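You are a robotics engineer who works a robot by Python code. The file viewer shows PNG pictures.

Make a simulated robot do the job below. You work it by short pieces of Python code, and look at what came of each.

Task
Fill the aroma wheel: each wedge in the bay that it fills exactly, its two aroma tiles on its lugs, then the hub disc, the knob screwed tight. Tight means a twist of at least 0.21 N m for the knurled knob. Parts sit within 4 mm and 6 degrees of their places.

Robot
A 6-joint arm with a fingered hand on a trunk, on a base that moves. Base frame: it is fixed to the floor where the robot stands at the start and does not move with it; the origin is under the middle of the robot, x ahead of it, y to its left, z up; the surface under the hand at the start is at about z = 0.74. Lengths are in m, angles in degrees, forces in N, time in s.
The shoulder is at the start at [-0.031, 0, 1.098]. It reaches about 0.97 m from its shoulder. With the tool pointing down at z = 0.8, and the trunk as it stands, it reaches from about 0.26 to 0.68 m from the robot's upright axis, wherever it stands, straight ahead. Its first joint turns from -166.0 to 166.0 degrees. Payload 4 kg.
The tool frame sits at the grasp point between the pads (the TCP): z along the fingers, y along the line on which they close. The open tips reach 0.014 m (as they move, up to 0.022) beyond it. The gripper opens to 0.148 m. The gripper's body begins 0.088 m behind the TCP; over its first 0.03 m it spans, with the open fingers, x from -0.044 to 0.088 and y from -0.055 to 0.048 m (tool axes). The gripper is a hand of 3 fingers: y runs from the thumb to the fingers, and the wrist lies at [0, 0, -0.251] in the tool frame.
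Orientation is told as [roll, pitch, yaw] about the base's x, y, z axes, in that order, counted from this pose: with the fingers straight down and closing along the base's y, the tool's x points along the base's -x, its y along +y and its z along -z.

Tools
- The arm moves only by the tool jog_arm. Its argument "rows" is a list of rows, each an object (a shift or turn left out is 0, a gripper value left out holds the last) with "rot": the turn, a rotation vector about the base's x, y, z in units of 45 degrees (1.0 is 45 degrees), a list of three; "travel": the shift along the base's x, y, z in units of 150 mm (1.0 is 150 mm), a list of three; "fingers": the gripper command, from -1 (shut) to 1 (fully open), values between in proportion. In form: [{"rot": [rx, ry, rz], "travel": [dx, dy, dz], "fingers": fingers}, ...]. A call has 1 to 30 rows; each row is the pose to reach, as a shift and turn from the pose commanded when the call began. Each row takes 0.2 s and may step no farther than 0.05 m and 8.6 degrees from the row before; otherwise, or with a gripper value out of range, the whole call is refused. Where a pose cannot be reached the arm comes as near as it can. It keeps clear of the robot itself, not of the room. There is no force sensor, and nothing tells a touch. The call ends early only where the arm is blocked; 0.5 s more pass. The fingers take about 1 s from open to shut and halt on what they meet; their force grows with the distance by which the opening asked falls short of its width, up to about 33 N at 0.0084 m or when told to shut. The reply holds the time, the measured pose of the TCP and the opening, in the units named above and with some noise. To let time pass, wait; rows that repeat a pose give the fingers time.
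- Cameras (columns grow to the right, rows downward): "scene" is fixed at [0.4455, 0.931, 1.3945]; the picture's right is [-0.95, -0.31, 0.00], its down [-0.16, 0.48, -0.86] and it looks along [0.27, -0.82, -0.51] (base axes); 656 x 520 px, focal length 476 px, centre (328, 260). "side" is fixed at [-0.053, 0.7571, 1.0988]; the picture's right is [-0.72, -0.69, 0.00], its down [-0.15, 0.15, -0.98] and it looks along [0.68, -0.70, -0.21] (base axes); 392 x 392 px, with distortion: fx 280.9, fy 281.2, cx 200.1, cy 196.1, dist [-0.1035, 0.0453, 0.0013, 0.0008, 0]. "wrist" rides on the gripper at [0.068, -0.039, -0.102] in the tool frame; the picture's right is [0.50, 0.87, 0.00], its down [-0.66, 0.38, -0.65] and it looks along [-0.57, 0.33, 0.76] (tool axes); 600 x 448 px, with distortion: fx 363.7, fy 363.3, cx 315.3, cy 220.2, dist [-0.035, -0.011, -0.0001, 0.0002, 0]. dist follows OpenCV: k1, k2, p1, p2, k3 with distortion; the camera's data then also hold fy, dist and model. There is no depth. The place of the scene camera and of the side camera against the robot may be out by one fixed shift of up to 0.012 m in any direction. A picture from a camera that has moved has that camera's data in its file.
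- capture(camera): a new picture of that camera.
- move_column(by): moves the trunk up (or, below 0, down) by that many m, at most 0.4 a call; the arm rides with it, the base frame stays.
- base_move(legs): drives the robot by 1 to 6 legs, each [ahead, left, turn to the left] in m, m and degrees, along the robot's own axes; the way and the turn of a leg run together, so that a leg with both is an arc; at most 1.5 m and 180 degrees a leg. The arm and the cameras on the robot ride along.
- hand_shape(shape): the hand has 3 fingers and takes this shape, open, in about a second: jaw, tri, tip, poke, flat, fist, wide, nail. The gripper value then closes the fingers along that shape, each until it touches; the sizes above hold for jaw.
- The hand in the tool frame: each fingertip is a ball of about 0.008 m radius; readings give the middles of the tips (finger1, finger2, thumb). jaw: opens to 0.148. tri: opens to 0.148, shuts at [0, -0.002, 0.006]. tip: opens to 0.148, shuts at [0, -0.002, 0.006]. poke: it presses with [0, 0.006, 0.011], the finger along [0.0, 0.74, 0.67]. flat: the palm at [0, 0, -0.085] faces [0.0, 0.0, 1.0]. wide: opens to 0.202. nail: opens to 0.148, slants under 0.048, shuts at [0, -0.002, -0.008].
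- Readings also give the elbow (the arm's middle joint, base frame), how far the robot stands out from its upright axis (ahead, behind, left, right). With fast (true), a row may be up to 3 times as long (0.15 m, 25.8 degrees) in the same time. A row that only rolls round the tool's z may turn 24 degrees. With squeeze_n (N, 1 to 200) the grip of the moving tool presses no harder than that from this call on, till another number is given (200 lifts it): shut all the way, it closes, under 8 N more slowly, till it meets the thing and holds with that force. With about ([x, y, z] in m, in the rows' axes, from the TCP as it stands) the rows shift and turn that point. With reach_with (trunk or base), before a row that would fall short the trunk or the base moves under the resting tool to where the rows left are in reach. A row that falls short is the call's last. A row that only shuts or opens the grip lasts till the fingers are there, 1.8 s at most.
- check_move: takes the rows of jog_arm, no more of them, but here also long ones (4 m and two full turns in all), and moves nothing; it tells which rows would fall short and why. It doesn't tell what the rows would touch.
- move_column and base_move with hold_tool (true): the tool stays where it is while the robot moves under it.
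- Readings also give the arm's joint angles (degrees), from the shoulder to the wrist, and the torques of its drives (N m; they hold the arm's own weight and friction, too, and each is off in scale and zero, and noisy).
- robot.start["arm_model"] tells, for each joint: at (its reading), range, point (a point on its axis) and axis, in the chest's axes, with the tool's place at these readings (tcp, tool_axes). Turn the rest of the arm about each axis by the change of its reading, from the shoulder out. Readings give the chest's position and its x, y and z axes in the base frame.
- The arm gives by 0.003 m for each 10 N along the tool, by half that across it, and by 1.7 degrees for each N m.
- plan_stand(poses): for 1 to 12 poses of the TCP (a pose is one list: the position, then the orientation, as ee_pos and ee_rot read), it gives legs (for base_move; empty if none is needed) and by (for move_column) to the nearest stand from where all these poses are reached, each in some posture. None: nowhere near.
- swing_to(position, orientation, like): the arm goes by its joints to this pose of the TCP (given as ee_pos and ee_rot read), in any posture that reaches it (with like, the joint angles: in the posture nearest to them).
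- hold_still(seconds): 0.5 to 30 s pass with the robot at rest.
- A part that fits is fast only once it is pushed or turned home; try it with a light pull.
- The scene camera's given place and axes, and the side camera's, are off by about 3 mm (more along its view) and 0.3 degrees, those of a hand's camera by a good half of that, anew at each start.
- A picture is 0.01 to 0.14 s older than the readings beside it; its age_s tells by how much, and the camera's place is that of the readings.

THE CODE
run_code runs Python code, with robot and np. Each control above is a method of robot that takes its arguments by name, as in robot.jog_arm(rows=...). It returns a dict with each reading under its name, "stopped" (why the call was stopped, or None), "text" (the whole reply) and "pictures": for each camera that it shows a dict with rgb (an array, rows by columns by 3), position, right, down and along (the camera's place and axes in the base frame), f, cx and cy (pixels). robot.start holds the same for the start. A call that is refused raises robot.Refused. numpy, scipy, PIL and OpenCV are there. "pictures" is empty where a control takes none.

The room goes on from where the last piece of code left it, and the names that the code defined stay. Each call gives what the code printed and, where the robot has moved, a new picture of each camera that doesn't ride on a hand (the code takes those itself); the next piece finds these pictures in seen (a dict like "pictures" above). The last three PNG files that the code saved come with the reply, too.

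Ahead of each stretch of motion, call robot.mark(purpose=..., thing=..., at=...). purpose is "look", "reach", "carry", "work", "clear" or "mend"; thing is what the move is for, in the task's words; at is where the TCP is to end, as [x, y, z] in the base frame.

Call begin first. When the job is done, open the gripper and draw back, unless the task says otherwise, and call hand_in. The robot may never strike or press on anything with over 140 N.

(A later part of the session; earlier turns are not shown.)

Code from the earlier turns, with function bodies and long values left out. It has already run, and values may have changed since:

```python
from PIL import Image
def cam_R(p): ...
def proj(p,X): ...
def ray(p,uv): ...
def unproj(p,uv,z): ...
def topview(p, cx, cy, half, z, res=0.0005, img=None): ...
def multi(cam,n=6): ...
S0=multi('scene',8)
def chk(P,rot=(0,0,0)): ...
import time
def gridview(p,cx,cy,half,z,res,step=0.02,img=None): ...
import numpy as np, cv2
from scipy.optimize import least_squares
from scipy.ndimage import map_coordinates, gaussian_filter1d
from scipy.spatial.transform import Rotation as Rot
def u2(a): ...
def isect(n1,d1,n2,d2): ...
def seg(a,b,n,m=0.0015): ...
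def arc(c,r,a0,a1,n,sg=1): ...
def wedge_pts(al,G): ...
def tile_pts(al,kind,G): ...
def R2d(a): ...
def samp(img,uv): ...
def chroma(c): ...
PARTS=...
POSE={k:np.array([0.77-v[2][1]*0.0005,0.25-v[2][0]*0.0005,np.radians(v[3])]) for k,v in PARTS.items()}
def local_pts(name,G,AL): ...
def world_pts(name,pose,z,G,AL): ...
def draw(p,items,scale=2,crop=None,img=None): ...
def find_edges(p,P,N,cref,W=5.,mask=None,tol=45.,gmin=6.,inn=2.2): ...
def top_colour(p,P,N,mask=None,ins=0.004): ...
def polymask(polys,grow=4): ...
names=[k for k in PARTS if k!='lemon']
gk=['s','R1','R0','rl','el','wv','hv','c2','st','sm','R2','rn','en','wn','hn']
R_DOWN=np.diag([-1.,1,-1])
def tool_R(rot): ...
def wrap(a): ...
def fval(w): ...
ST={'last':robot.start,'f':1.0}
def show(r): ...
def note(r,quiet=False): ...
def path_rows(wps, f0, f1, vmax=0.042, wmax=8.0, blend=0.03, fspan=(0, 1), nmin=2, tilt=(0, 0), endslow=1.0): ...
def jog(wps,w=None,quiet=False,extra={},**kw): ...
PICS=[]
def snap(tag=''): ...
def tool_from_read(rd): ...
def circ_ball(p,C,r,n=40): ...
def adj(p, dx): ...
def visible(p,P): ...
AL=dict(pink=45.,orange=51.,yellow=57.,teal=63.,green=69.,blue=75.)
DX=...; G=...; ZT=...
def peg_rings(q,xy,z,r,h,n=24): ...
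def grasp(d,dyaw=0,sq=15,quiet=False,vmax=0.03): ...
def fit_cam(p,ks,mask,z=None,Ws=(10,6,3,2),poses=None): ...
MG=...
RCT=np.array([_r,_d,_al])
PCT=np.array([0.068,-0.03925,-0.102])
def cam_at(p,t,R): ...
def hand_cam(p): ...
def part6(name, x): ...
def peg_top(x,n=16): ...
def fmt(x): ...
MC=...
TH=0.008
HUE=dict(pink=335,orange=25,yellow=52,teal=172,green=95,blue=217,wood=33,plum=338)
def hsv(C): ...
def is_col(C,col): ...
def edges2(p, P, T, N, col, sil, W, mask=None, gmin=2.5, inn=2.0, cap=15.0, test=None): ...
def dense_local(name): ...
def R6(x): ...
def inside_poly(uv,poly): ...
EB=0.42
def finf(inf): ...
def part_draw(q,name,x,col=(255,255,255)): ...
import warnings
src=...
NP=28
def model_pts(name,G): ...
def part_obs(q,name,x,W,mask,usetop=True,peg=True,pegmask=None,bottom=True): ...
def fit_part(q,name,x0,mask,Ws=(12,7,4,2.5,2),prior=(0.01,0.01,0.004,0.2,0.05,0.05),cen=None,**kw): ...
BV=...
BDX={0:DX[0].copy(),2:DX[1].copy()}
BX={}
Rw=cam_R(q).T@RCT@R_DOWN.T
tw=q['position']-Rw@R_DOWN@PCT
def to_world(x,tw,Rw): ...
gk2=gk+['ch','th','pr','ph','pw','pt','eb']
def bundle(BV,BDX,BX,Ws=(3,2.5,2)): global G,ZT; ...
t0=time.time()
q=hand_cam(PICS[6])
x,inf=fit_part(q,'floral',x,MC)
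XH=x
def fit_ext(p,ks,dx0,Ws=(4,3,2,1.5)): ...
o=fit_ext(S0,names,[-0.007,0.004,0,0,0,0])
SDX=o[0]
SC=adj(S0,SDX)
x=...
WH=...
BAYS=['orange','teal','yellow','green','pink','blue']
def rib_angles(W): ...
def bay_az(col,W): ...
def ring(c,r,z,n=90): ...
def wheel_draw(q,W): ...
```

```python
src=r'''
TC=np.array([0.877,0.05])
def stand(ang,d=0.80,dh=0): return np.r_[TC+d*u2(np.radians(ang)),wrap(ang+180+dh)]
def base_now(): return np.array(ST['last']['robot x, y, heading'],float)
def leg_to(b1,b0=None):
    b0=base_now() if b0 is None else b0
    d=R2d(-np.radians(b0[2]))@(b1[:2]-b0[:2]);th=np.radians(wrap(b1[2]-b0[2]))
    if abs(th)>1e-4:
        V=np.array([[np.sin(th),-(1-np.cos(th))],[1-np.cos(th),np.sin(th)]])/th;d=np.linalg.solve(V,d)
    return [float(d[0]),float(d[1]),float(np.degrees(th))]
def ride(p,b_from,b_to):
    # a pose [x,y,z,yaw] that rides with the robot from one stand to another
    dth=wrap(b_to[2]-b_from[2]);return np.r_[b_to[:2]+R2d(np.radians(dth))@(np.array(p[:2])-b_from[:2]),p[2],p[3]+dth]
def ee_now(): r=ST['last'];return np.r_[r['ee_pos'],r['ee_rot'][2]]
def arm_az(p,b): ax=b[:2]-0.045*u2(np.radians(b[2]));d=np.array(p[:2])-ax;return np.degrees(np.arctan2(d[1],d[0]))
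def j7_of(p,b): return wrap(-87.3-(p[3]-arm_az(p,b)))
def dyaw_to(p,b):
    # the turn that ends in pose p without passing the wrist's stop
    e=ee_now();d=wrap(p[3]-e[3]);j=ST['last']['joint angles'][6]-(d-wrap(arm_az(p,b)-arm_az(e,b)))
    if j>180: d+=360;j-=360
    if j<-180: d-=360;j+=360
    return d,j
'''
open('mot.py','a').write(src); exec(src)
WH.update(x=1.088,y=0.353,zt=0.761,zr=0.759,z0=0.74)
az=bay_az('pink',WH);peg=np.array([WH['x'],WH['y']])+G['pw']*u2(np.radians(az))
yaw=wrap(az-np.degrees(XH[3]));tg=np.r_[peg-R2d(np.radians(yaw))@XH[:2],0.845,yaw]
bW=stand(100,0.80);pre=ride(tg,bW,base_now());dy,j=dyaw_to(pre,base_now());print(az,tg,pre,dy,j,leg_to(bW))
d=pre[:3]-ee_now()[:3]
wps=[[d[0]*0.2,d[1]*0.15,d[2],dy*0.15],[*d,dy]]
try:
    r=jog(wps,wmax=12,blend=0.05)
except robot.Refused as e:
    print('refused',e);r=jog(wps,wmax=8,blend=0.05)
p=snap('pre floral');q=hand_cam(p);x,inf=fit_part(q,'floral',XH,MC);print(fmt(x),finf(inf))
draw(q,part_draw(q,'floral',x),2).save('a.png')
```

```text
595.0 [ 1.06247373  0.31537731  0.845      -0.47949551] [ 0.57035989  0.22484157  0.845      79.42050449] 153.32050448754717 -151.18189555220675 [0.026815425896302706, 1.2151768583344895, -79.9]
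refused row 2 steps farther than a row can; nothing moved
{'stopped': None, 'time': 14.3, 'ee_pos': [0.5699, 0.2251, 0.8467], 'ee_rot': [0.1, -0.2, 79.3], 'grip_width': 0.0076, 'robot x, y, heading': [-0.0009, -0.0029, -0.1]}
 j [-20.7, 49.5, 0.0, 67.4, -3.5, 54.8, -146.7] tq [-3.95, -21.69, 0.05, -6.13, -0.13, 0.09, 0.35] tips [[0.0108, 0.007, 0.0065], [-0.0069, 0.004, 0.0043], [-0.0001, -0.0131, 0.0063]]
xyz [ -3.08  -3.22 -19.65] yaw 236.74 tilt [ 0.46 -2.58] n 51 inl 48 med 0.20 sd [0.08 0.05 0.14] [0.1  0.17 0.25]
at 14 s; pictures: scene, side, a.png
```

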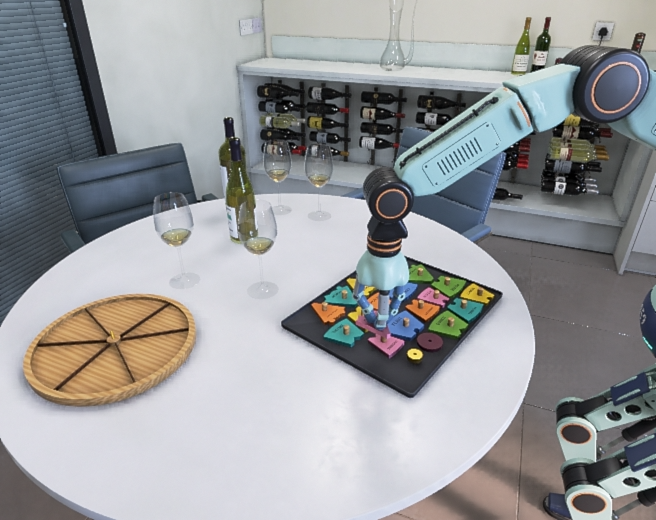

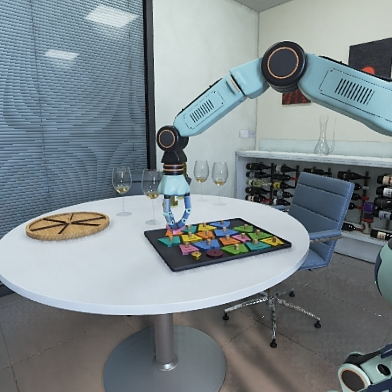

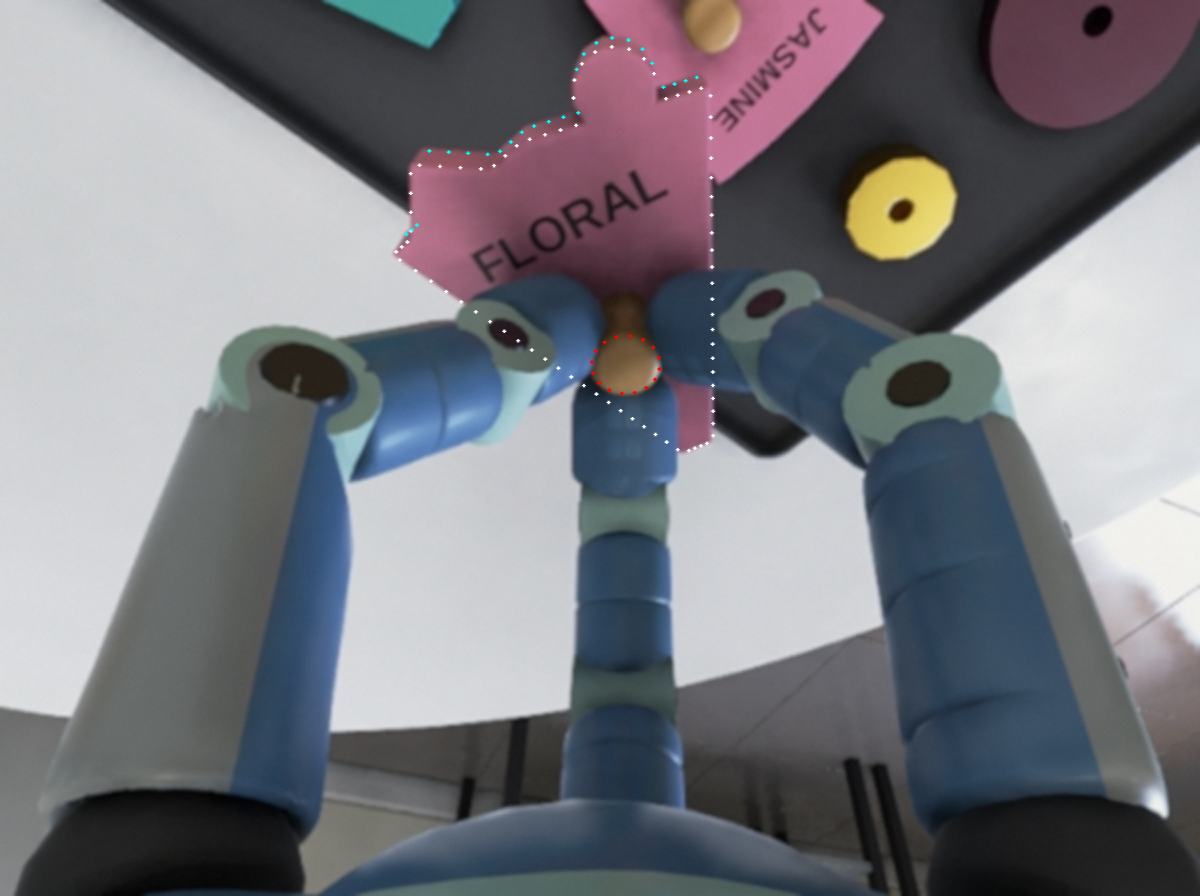

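```python
p=PICS[-1];F=unproj(p,[[427,380],[440,383],[260,358],[234,390]],0.0);print(np.round(F,2))
assert np.linalg.norm(F[:,:2]-TC,axis=1).min()>1.35
r=note(robot.base_move(legs=[leg_to(bW)]));print(r['text'])
p=snap('hover wheel floral');q=hand_cam(p);x,inf=fit_part(q,'floral',XH,MC);print(fmt(x),finf(inf))
draw(p,wheel_draw(p,WH)+part_draw(q,'floral',x),2).save('a.png')
```

```text
[[-0.68  1.87  0.  ]
 [-0.78  1.88  0.  ]
 [ 0.28  1.93  0.  ]
 [ 0.34  2.35  0.  ]]
{'stopped': None, 'time': 25.7, 'ee_pos': [1.0557, 0.3219, 0.8466], 'ee_rot': [0.1, -0.1, -0.2], 'grip_width': 0.0074, 'robot x, y, heading': [0.7289, 0.8433, -79.6]}
 j [-20.7, 49.6, 0.0, 67.2, -3.7, 55.0, -146.5] tq [-2.95, -22.33, 0.12, -5.88, -0.14, -0.01, 0.25] tips [[0.011, 0.0057, 0.0064], [-0.0069, 0.004, 0.0043], [-0.0001, -0.0131, 0.0063]]
time: 25.7
ee_pos: [1.0557, 0.3219, 0.8466]
ee_rot: [0.1, -0.1, -0.2]
grip_width: 0.0074
shape: jaw
fingertips: [[0.011, 0.0057, 0.0064], [-0.0069, 0.004, 0.0043], [-0.0001, -0.0131, 0.0063]]
joint angles: [-20.7, 49.6, 0.0, 67.2, -3.7, 55.0, -146.5]
joint torques: [-2.95, -22.33, 0.12, -5.88, -0.14, -0.01, 0.25]
elbow: [0.8883, 0.5756, 1.2636]
trunk travel left (down, up): [-0.25, 0.067]
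robot x, y, heading: [0.7289, 0.8433, -79.6]
stands out: [0.629, 0.293, 0.334, 0.26]
chest position: [0.7172, 0.8998, 1.103]
chest axes: [[0.1826, -0.971, -0.1542], [0.9828, 0.1848, 0.0], [0.0285, -0.1515, 0.988]]
cut short: leg 1
xyz [ -3.08  -3.4  -19.68] yaw 237.11 tilt [ 1.13 -2.35] n 57 inl 44 med 0.24 sd [0.09 0.05 0.13] [0.14 0.17 0.33]
at 26 s; pictures: scene, side, a.png
```

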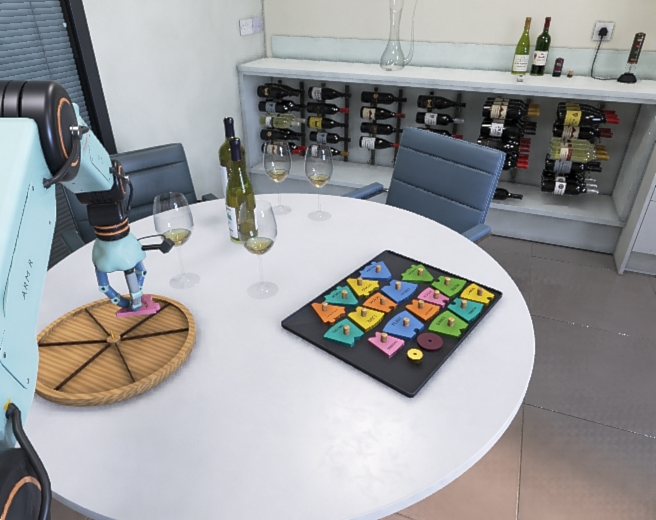

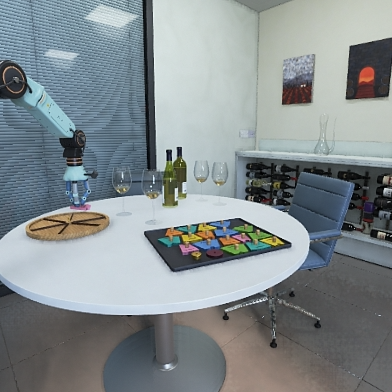

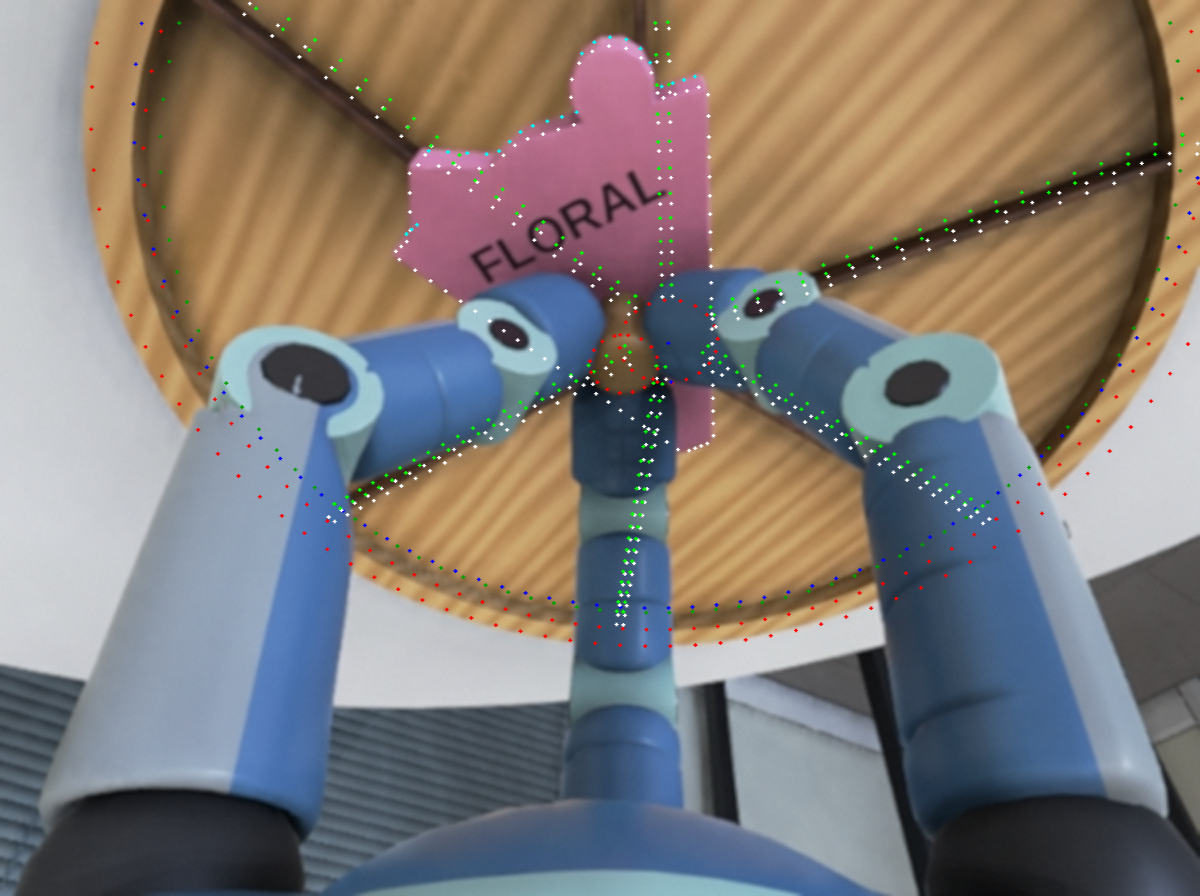

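```python
src=r'''
def lum(C): return C@np.array([0.3,0.55,0.15])
NR=24;NC=120
def wheel_model(W):
    # local frame: origin at centre on the rim's top level, x along the first rib
    t=np.linspace(0,2*np.pi,NC,endpoint=False);U=np.c_[np.cos(t),np.sin(t),0*t]
    L=[U*W['Ro'],U*W['Ri'],U*W['Ri']+[0,0,W['df']]];N=[U,-U,-U];K=[np.full(NC,0),np.full(NC,1),np.full(NC,2)]
    r=np.linspace(W['rh']+0.008,W['Ri']-0.008,NR)
    for a in np.radians(np.r_[0,np.cumsum([AL[b] for b in BAYS])[:-1]]):
        for sg in (-1,1):
            n=np.r_[sg*u2(a+np.pi/2),0];xy=r[:,None]*np.r_[u2(a),0]+W['t']*n
            L+=[xy+[0,0,W['dr']],xy+[0,0,W['df']]];N+=[np.tile(n,(NR,1))]*2;K+=[np.full(NR,3),np.full(NR,4)]
    return np.vstack(L),np.vstack(N),np.concatenate(K)
def wheel_obs(q,W,x,Wd,mask,kinds=(0,1,2,3,4)):
    L,Nl,K=wheel_model(W);R=R6(x);P=L@R.T+x[:3];N=Nl@R.T;T=np.cross(R[:,2],N);face=((q['position']-P)*N).sum(1)>0
    tests={0:lambda a,b:is_col(a,'wood')&(hsv(b)[1]<0.2),
           1:lambda a,b:is_col(a,'wood')&(lum(b)<0.85*lum(a)),
           2:lambda a,b:is_col(b,'wood')&(lum(a)<0.85*lum(b)),
           3:lambda a,b:is_col(b,'wood')&(lum(a)<0.7*lum(b)),
           4:lambda a,b:is_col(b,'wood')&(lum(a)<0.7*lum(b))}
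    out=[];vis=visible(q,P)
    for k in kinds:
        I=np.where((K==k)&vis&{0:~face,1:face,2:face,3:~face,4:face}[k])[0]
        if not len(I): continue
        E,m,ok,con,g=edges2(q,P[I],T[I],N[I],None,None,Wd,mask,test=tests[k],gmin=4,cap=20)
        out.append((I[ok],E[ok],m[ok],con[ok],np.full(ok.sum(),{0:0.7,1:0.7,2:0.35,3:1,4:0.7}[k])))
    return [np.concatenate(a) for a in zip(*out)]
def fit_wheel(q,W,x0,mask,Ws=(20,10,5,3,2),prior=(0.02,0.02,0.005,0.05,0.003,0.003),cen=None,free=(),kinds=(0,1,2,3,4)):
    x=np.array(x0,float);cen=x.copy() if cen is None else np.array(cen,float);pr=np.array(prior);W=dict(W)
    for Wd in Ws:
        I,E,m,con,w=wheel_obs(q,W,x,Wd,mask,kinds if Wd<6 else [k for k in kinds if k!=2]);fr=free if Wd<6 else ();L0=wheel_model(W)[0][I]
        def f(y):
            L=wheel_model(dict(W,**dict(zip(fr,y[6:]))))[0][I] if fr else L0
            return ((proj(q,L@R6(y).T+y[:3])-E)*m).sum(1)+G['eb']*con
        s=least_squares(lambda y:np.r_[f(y)*w,(y[:6]-cen)/pr*0.3],np.r_[x,[W[k] for k in fr]],loss='soft_l1' if Wd>3 else 'cauchy',f_scale=0.4,x_scale=[1e-3]*3+[0.02]*3+[1e-3]*len(fr))
        x=s.x[:6];W.update(zip(fr,s.x[6:]))
    r=f(s.x);J=s.jac;sd=np.sqrt(np.diag(np.linalg.inv(J.T@J)))*0.3
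    return x,dict(n=len(r),med=round(float(np.median(abs(r))),2),inl=int((abs(r)<0.7).sum()),E=E,sd=sd[:6],W=W,r=r,K=wheel_model(W)[2][I])
def wheel_draw6(q,W,x):
    L,Nl,K=wheel_model(W);R=R6(x);P=L@R.T+x[:3];face=((q['position']-P)*(Nl@R.T)).sum(1)>0;v=visible(q,P)&((K!=4)|face)
    return [(proj(q,P[v&(K!=2)&(K!=4)]),(255,0,0)),(proj(q,P[v&((K==2)|(K==4))]),(0,0,255))]
def part_mask(q,name,x,grow=6,base=None):
    L,Nl,U,n=model_pts(name,G);A=L@R6(x).T+x[:3];m=np.zeros((448,600),np.uint8)
    if not visible(q,A).any(): return m if base is None else base
    c=(A-q['position'])@q['along']
    if c.min()<0.02: return m if base is None else base
    pin=lambda P:(lambda c:np.c_[q['f']*c[:,0]/c[:,2]+q['cx'],q['fy']*c[:,1]/c[:,2]+q['cy']])((P-q['position'])@cam_R(q).T)
    uv=np.where(visible(q,A)[:,None],proj(q,A),pin(A))
    for f in np.linspace(0,1,5): cv2.fillPoly(m,[np.round(uv[:n]*f+uv[2*n:3*n]*(1-f)).astype(np.int32)],255)
    m=cv2.dilate(m,np.ones((2*grow+1,2*grow+1),np.uint8))
    return m if base is None else cv2.bitwise_or(m,base)
def tool_of(q):
    Rw=cam_R(q).T@RCT@R_DOWN.T;return q['position']-Rw@R_DOWN@PCT,Rw     # hand frame -> world
def to_world(x,tw,Rw):
    R=Rw@R6(x);zax=R[:,2];ax=np.cross([0,0,1.],zax);s=np.linalg.norm(ax);rv=ax/s*np.arcsin(s) if s>1e-9 else np.zeros(3)
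    Rz=Rot.from_rotvec(-rv).as_matrix()@R
    return np.r_[tw+Rw@x[:3],np.arctan2(Rz[1,0],Rz[0,0]),rv[:2]]
'''
open('geo.py','a').write(src); exec(src)
df=abs(seen['scene']['rgb'].astype(float)-S0['rgb']).max(-1)
Image.fromarray(np.clip(df*4,0,255).astype(np.uint8)).save('b.png')
p=PICS[-1];q=hand_cam(p);xh,inf=fit_part(q,'floral',x,MC,Ws=(4,2.5,2,2));print(fmt(xh),finf(inf));Eh=inf['E']
WM=dict(Ro=0.162,Ri=0.1495,df=-0.009,dr=-0.002,t=0.0013,rh=0.014)
mk=part_mask(q,'floral',xh,6,MC)
xw,inf=fit_wheel(p,WM,[1.088,0.353,0.761,np.radians(332.5),0,0],mk,free=('Ro','df','dr','t'));print(fmt(xw),finf(inf),inf['W'])
print([(k,int((inf['K']==k).sum()),round(float(np.median(abs(inf['r'][inf['K']==k]))),2)) for k in range(5)])
draw(p,wheel_draw6(p,inf['W'],xw)+[(inf['E'],(0,255,0))],3,(0,0,600,350)).save('a.png')
draw(q,part_draw(q,'floral',xh)+[(Eh,(0,255,0))],4,(170,0,450,260)).save('c.png')
```

```text
xyz [ -3.15  -3.37 -19.63] yaw 237.22 tilt [ 1.19 -2.14] n 57 inl 45 med 0.22 sd [0.08 0.04 0.12] [0.11 0.16 0.3 ]
xyz [1093.33  350.    760.43] yaw 332.22 tilt [-0.15  0.16] n 181 inl 180 med 0.08 sd [0.13 0.09 0.07] [0.03 0.05 0.06] {'Ro': np.float64(0.16159325391402474), 'Ri': 0.1495, 'df': np.float64(-0.009106048832676782), 'dr': np.float64(-0.0012074947539332458), 't': np.float64(0.0012529929292317721), 'rh': 0.014}
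[(0, 46, 0.1), (1, 54, 0.07), (2, 38, 0.17), (3, 16, 0.07), (4, 27, 0.06)]
at 26 s; pictures: b.png, a.png, c.png
```

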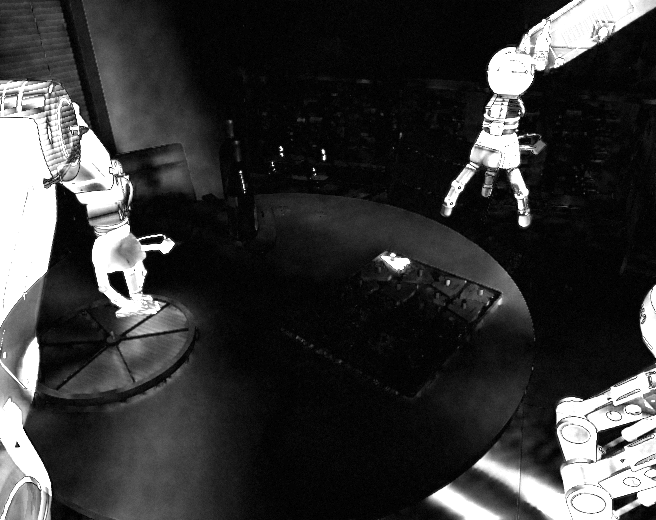

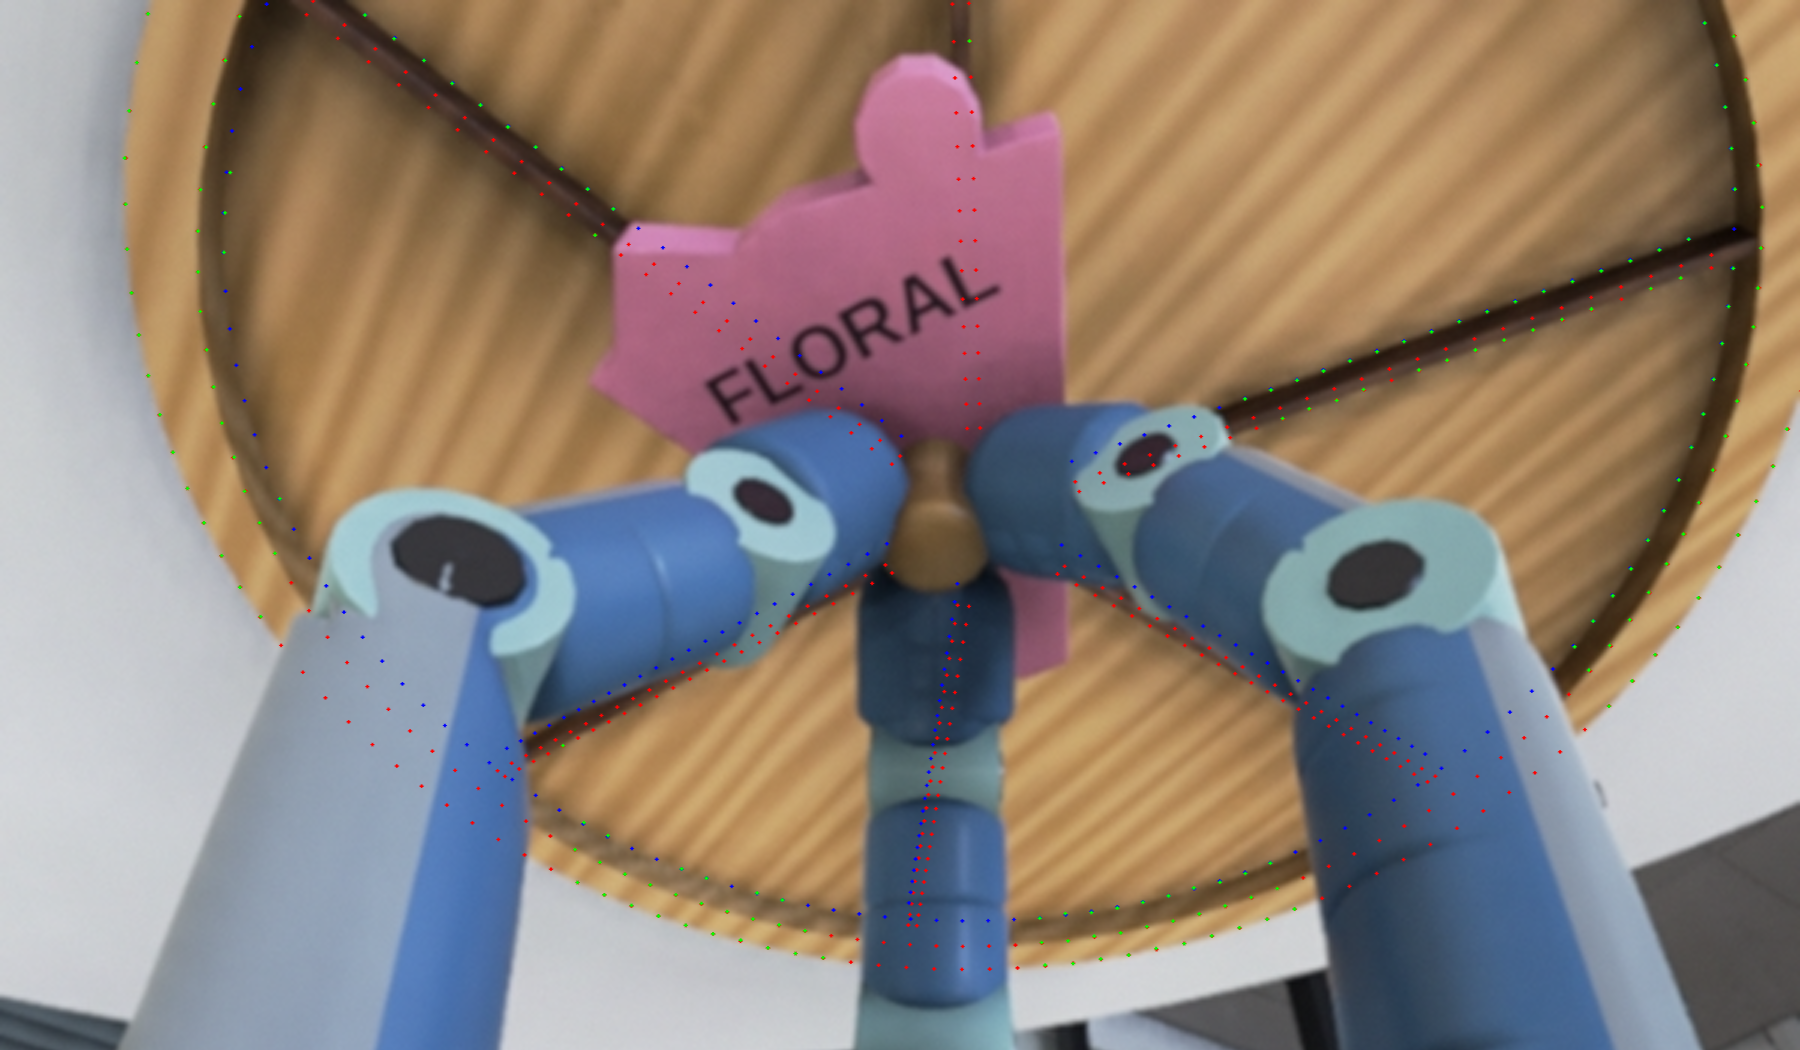

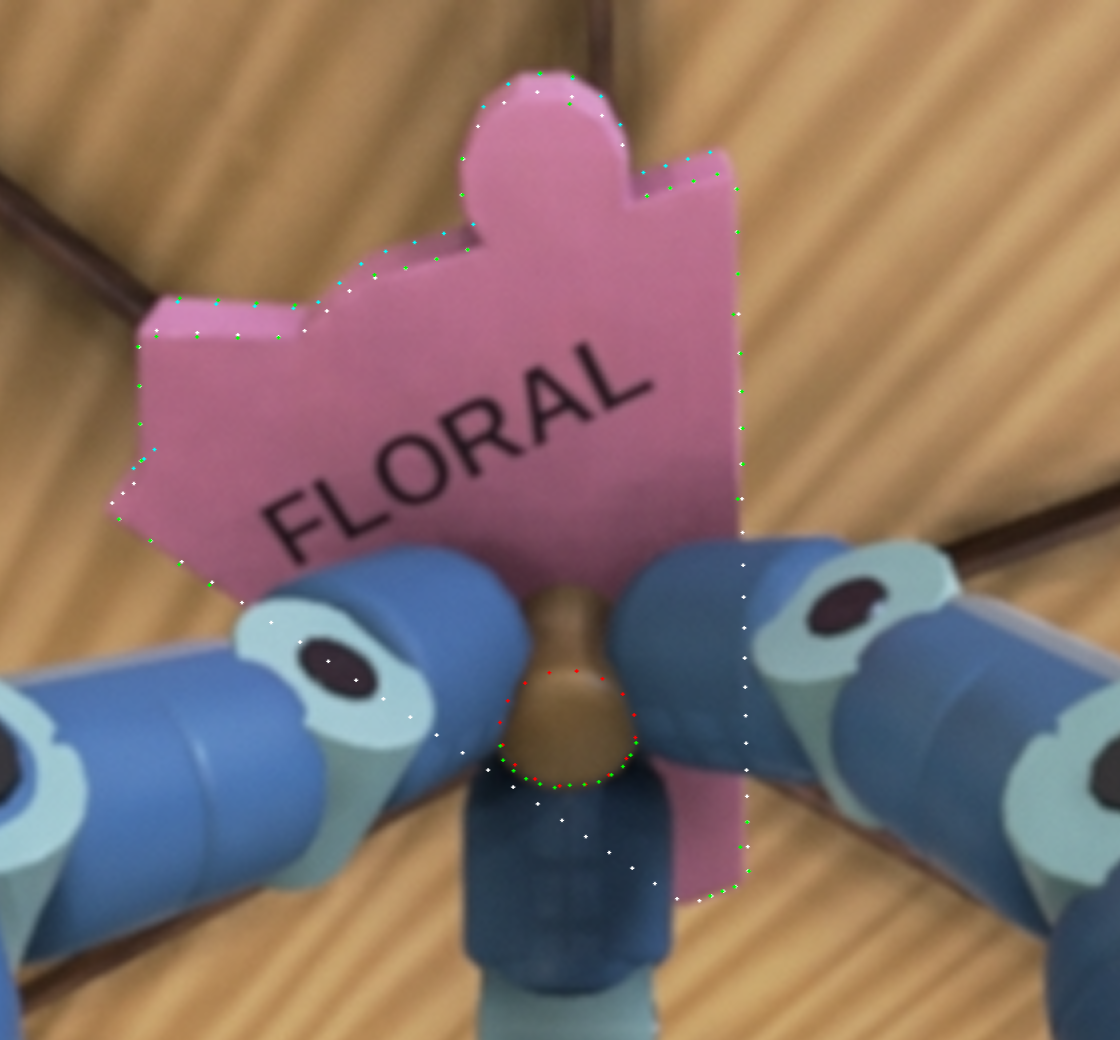

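```python
WM=dict(inf['W']);WM['Ri']=0.1503;WM['Ro']*=1.005
xw,inf=fit_wheel(p,WM,xw,mk,Ws=(5,3,2),free=('Ro','df','dr','t'));print(fmt(xw),finf(inf),inf['W']);WM=dict(inf['W']);XW=xw.copy()
src=r'''
RIB0=dict(zip(BAYS,np.r_[0,np.cumsum([AL[b] for b in BAYS])[:-1]]))
TSH=0.0011      # tiles' model origin lies this far out from the wheel's centre
def slot_local(name,dr=0,dt=0,dz=0,da=0):
    col,kind=PARTS[name][:2];a=RIB0[col]+AL[col]*{'w':0.5,'r':0.25,'v':0.75}[kind];a=np.radians(a)
    r=G['pw'] if kind=='w' else G['pt']+TSH
    return np.r_[(r+dr)*u2(a)+dt*u2(a+np.pi/2),WM['df']+G['th']+dz,a+np.radians(da),0,0]
def slot_world(name,xw,**k): return to_world(slot_local(name,**k),xw[:3],R6(xw))
def rel_pose(xp,xt):
    # pose of xp in the frame of xt: radial, tangential, up (mm), yaw, tilts (deg)
    R=R6(xt);y=to_world(xp,-R.T@xt[:3],R.T);return np.r_[y[:3]*1000,np.degrees(y[3:])]
def need(p,xh,xt):
    tw,Rw=tool_of(p);xp=to_world(xh,tw,Rw);M=R6(xt)@R6(xp).T
    return xt[:3]+M@(tw-xp[:3])-tw,Rot.from_matrix(M).as_rotvec(degrees=True),xp
'''
open('mot.py','a').write(src); exec(src)
d,rv,xp=need(p,xh,slot_world('floral',xw,dz=0.0115,dr=0.0003));print(d,rv)
r=jog([[d[0]*0.9,d[1]*0.9,d[2]*0.6,rv[2]*0.9],[*d,rv[2]]],tilt=rv[:2],vmax=0.025,endslow=1.3)
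p=snap('near floral');q=hand_cam(p);xh,inf=fit_part(q,'floral',xh,MC,Ws=(7,4,2.5,2));print(fmt(xh),finf(inf));Eh=inf['E']
mk=part_mask(q,'floral',xh,5,MC)
xw,inf=fit_wheel(p,WM,XW,mk,Ws=(12,7,4,2.5,2));print(fmt(xw),finf(inf))
d,rv,xp=need(p,xh,slot_world('floral',xw));print('part in slot frame',np.round(rel_pose(xp,slot_world('floral',xw)),2),d,rv)
draw(p,wheel_draw6(p,WM,xw)+[(inf['E'],(0,255,0))]+part_draw(q,'floral',xh),3,(0,0,600,350)).save('a.png')
```

```text
xyz [1093.91  350.38  759.43] yaw 332.22 tilt [-0.16  0.17] n 180 inl 179 med 0.08 sd [0.12 0.09 0.07] [0.03 0.05 0.05] {'Ro': np.float64(0.1624544004304638), 'Ri': 0.1503, 'df': np.float64(-0.009161968802324002), 'dr': np.float64(-0.0012955488011559125), 't': np.float64(0.0012812433416289056), 'rh': 0.014}
[ 0.01376681 -0.00818818 -0.05636162] [-1.37781848  2.46186311 -2.28907681]
{'stopped': None, 'time': 27.2, 'ee_pos': [1.0697, 0.3139, 0.79], 'ee_rot': [-1.1, 2.2, -2.3], 'grip_width': 0.0083, 'robot x, y, heading': [0.7289, 0.8433, -79.6]}
 j [-22.2, 58.0, 0.0, 60.2, -7.2, 54.2, -140.9] tq [-3.03, -23.55, 0.53, -5.69, -0.14, -0.13, 0.33] tips [[0.011, 0.0057, 0.0064], [-0.0069, 0.004, 0.0043], [-0.0001, -0.0131, 0.0063]]
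xyz [ -2.99  -3.64 -19.44] yaw 237.12 tilt [ 0.22 -2.95] n 64 inl 61 med 0.10 sd [0.05 0.04 0.12] [0.09 0.18 0.29]
xyz [1093.29  350.9   759.55] yaw 332.15 tilt [-0.07  0.09] n 168 inl 165 med 0.10 sd [0.05 0.03 0.05] [0.02 0.02 0.02]
part in slot frame [-0.02  1.62 11.21  0.13  1.19 -0.19] [-0.0010506   0.00061775 -0.01121616] [ 0.84150326  0.85683642 -0.13049579]
at 27 s; pictures: scene, side, a.png
```

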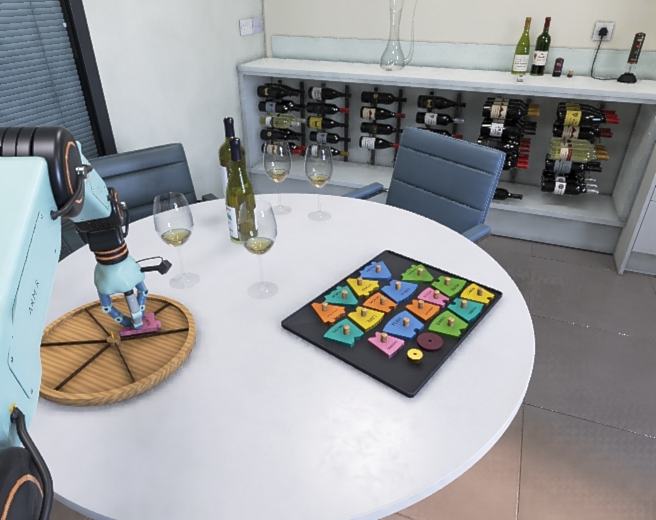

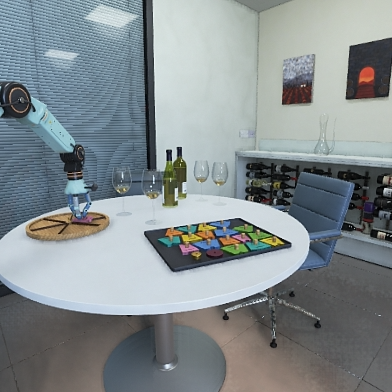

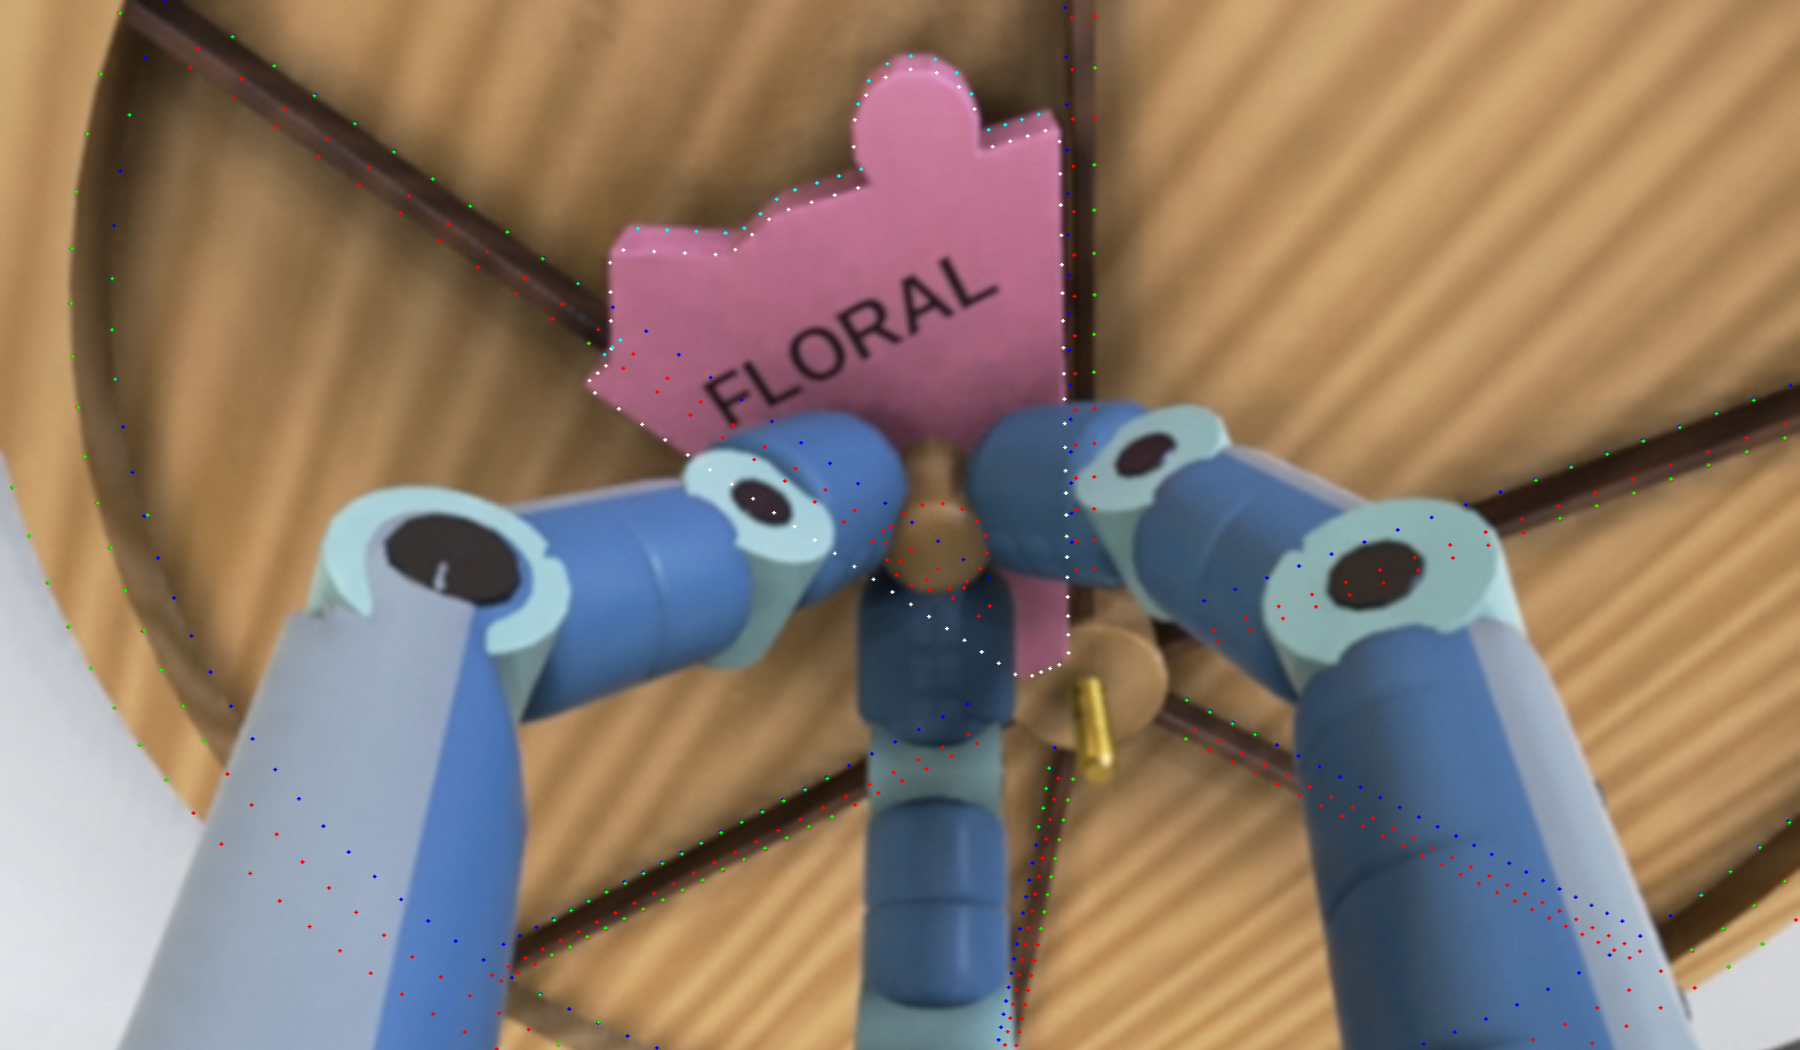

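```python
src=r'''
def insert(d,rv,first=0.0012,step=0.0035):
    # sideways first, with a little descent, then straight down
    zs=list(np.linspace(-first,d[2],max(2,int(np.ceil((abs(d[2])-first)/step))+1)))
    rows=[{'travel':[d[0]/0.15,d[1]/0.15,z/0.15],'rot':list(np.array(rv)/45),'fingers':ST['f']} for z in [-first*0.4]+zs]
    return rows
def measure(name,xh,xw,tag,fm=None,placed=(),Ww=(7,4,2.5,2),Wp=(7,4,2.5,2),p=None):
    p=snap(tag) if p is None else p;fm=MC if fm is None else fm;q=hand_cam(p)
    xh,ih=fit_part(q,name,xh,fm,Ws=Wp);mk=part_mask(q,name,xh,5,fm)
    for k in placed: mk=part_mask(p,k,slot_world(k,xw),3,mk)
    xw,iw=fit_wheel(p,WM,xw,mk,Ws=Ww)
    d,rv,xp=need(p,xh,slot_world(name,xw));rel=rel_pose(xp,slot_world(name,xw))
    print(tag,'| hand',fmt(xh),finf(ih));print('  wheel',fmt(xw),finf(iw));print('  in slot (r,t,z,yaw,tilts)',np.round(rel,2))
    im=draw(p,wheel_draw6(p,WM,xw)+[(iw['E'],(0,255,0))]+part_draw(q,name,xh)+[(ih['E'],(0,255,0))],2)
    return dict(p=p,xh=xh,xw=xw,rel=rel,ih=ih,iw=iw,im=im)
'''
open('mot.py','a').write(src); exec(src)
d,rv,xp=need(p,xh,slot_world('floral',xw,dr=0.0002,dz=0.0003))
r=note(robot.jog_arm(rows=insert(d,rv)))
m=measure('floral',xh,xw,'in floral');m['im'].save('a.png')
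Image.fromarray(cv2.resize(m['p']['rgb'][0:280,160:440],None,fx=4,fy=4,interpolation=cv2.INTER_CUBIC)).save('b.png')
```

```text
{'stopped': None, 'time': 28.7, 'ee_pos': [1.0676, 0.3132, 0.7788], 'ee_rot': [-0.7, 3.3, -2.8], 'grip_width': 0.0077, 'robot x, y, heading': [0.7289, 0.8434, -79.6]}
 j [-22.2, 59.6, 0.0, 58.6, -7.8, 55.2, -140.0] tq [-3.15, -23.04, 0.36, -5.21, -0.21, -0.03, 0.27] tips [[0.011, 0.0057, 0.0064], [-0.0069, 0.004, 0.0043], [-0.0001, -0.0131, 0.0063]]
in floral | hand xyz [ -2.79  -3.51 -19.66] yaw 237.04 tilt [ 0.66 -3.29] n 55 inl 55 med 0.11 sd [0.06 0.04 0.11] [0.08 0.16 0.28]
  wheel xyz [1093.24  351.03  759.95] yaw 332.24 tilt [-0.07  0.18] n 150 inl 146 med 0.11 sd [0.05 0.04 0.05] [0.02 0.02 0.02]
  in slot (r,t,z,yaw,tilts) [ 0.67 -0.59  0.93 -0.47  0.1   0.21]
at 29 s; pictures: scene, side, a.png, b.png
```

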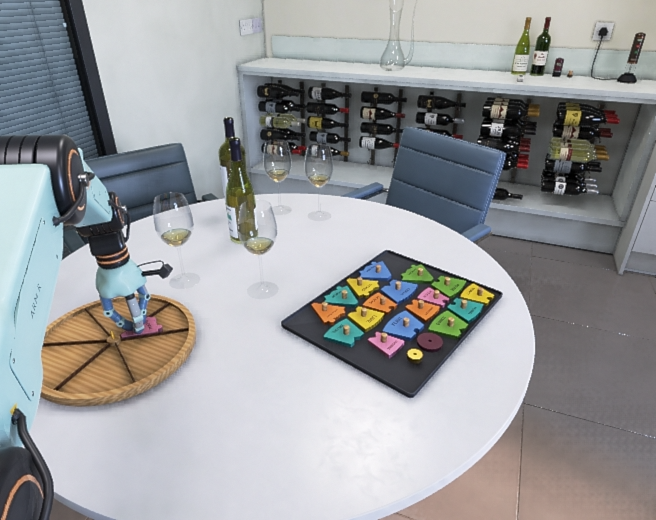

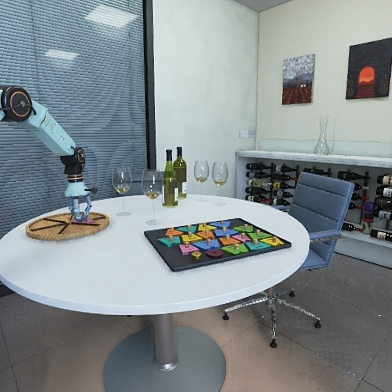

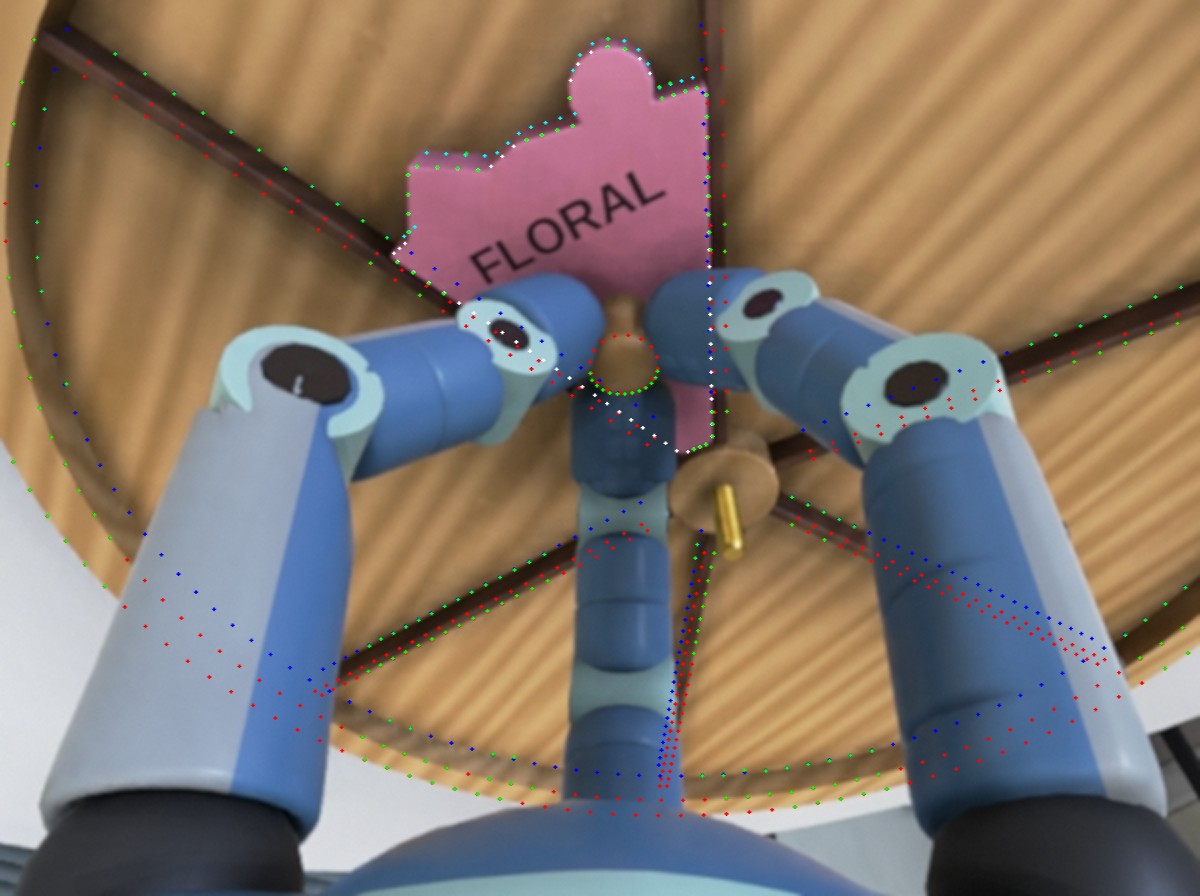

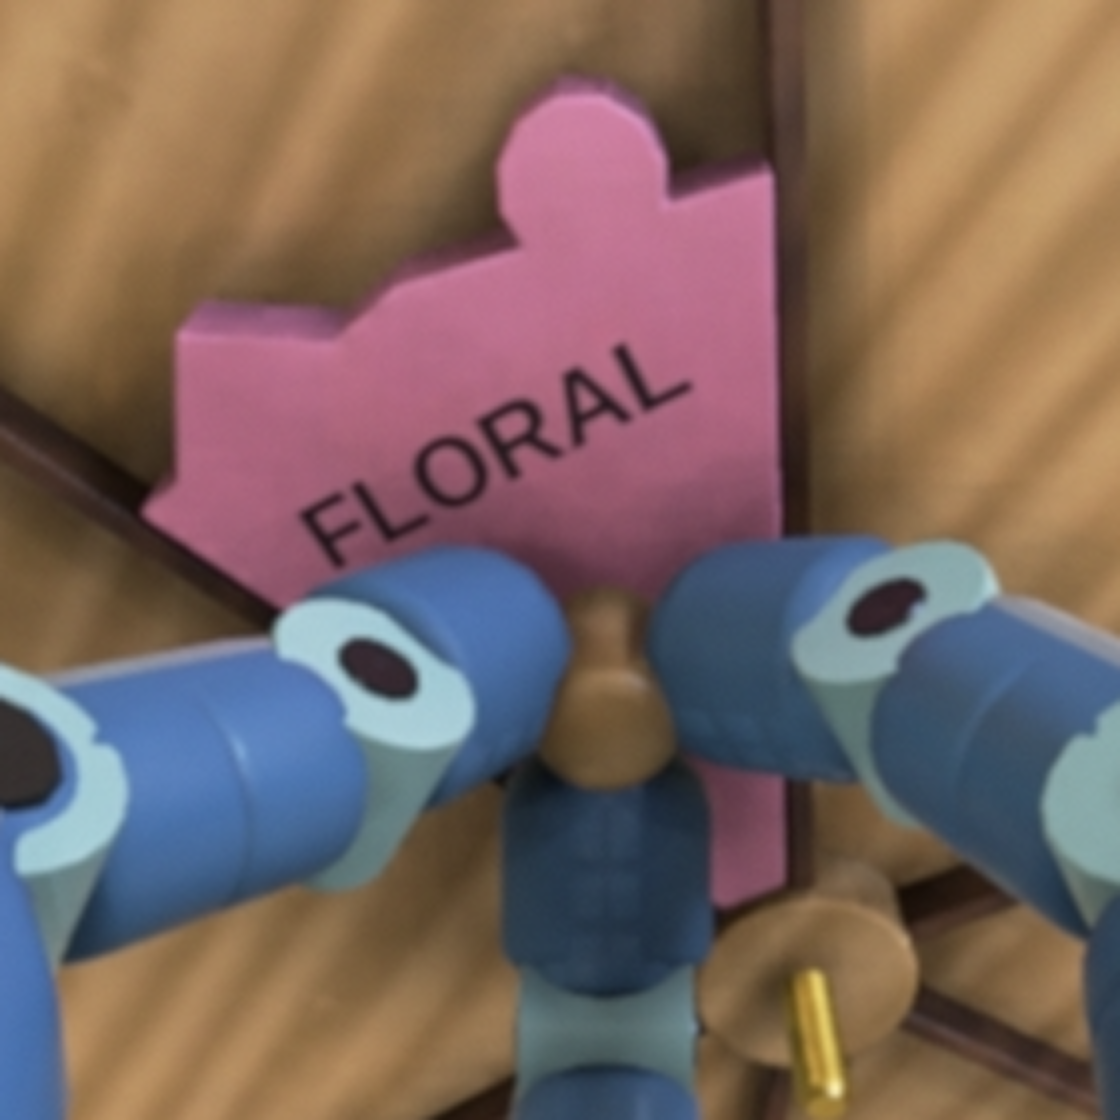

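```python
WO=0.028
def release(d,rv,w=WO):
    row={'travel':list(np.array(d)/0.15),'rot':list(np.array(rv)/45),'fingers':-1.0}
    r=robot.jog_arm(rows=[row,dict(row),dict(row,fingers=fval(w)),dict(row,fingers=fval(w))]);ST['f']=fval(w);return note(r)
d,rv,xp=need(m['p'],m['xh'],slot_world('floral',m['xw'],dr=-0.0002,dz=0.0001));print(d,rv)
r=release(d,[0,0,rv[2]*0.7])
p=snap('released floral');t,R=tool_from_read(p['read'])
draw(p,[(circ_ball(hand_cam(p),R_DOWN@np.array(f),0.008),(255,0,0)) for f in p['read']['fingertips']],2).save('a.png')
```

```text
[ 0.00102139  0.00043428 -0.00085476] [-0.10906401  0.20554657  0.47308881]
{'stopped': None, 'time': 30.6, 'ee_pos': [1.0683, 0.3137, 0.7777], 'ee_rot': [-0.5, 3.2, -2.3], 'grip_width': 0.0307, 'robot x, y, heading': [0.7289, 0.8433, -79.6]}
 j [-22.3, 59.8, 0.0, 58.4, -7.8, 55.1, -140.5] tq [-3.55, -21.64, 0.31, -4.82, -0.07, 0.06, 0.22] tips [[0.0188, 0.0108, 0.006], [-0.0194, 0.0109, 0.0048], [0.0, -0.0218, 0.0065]]
at 31 s; pictures: scene, side, a.png
```

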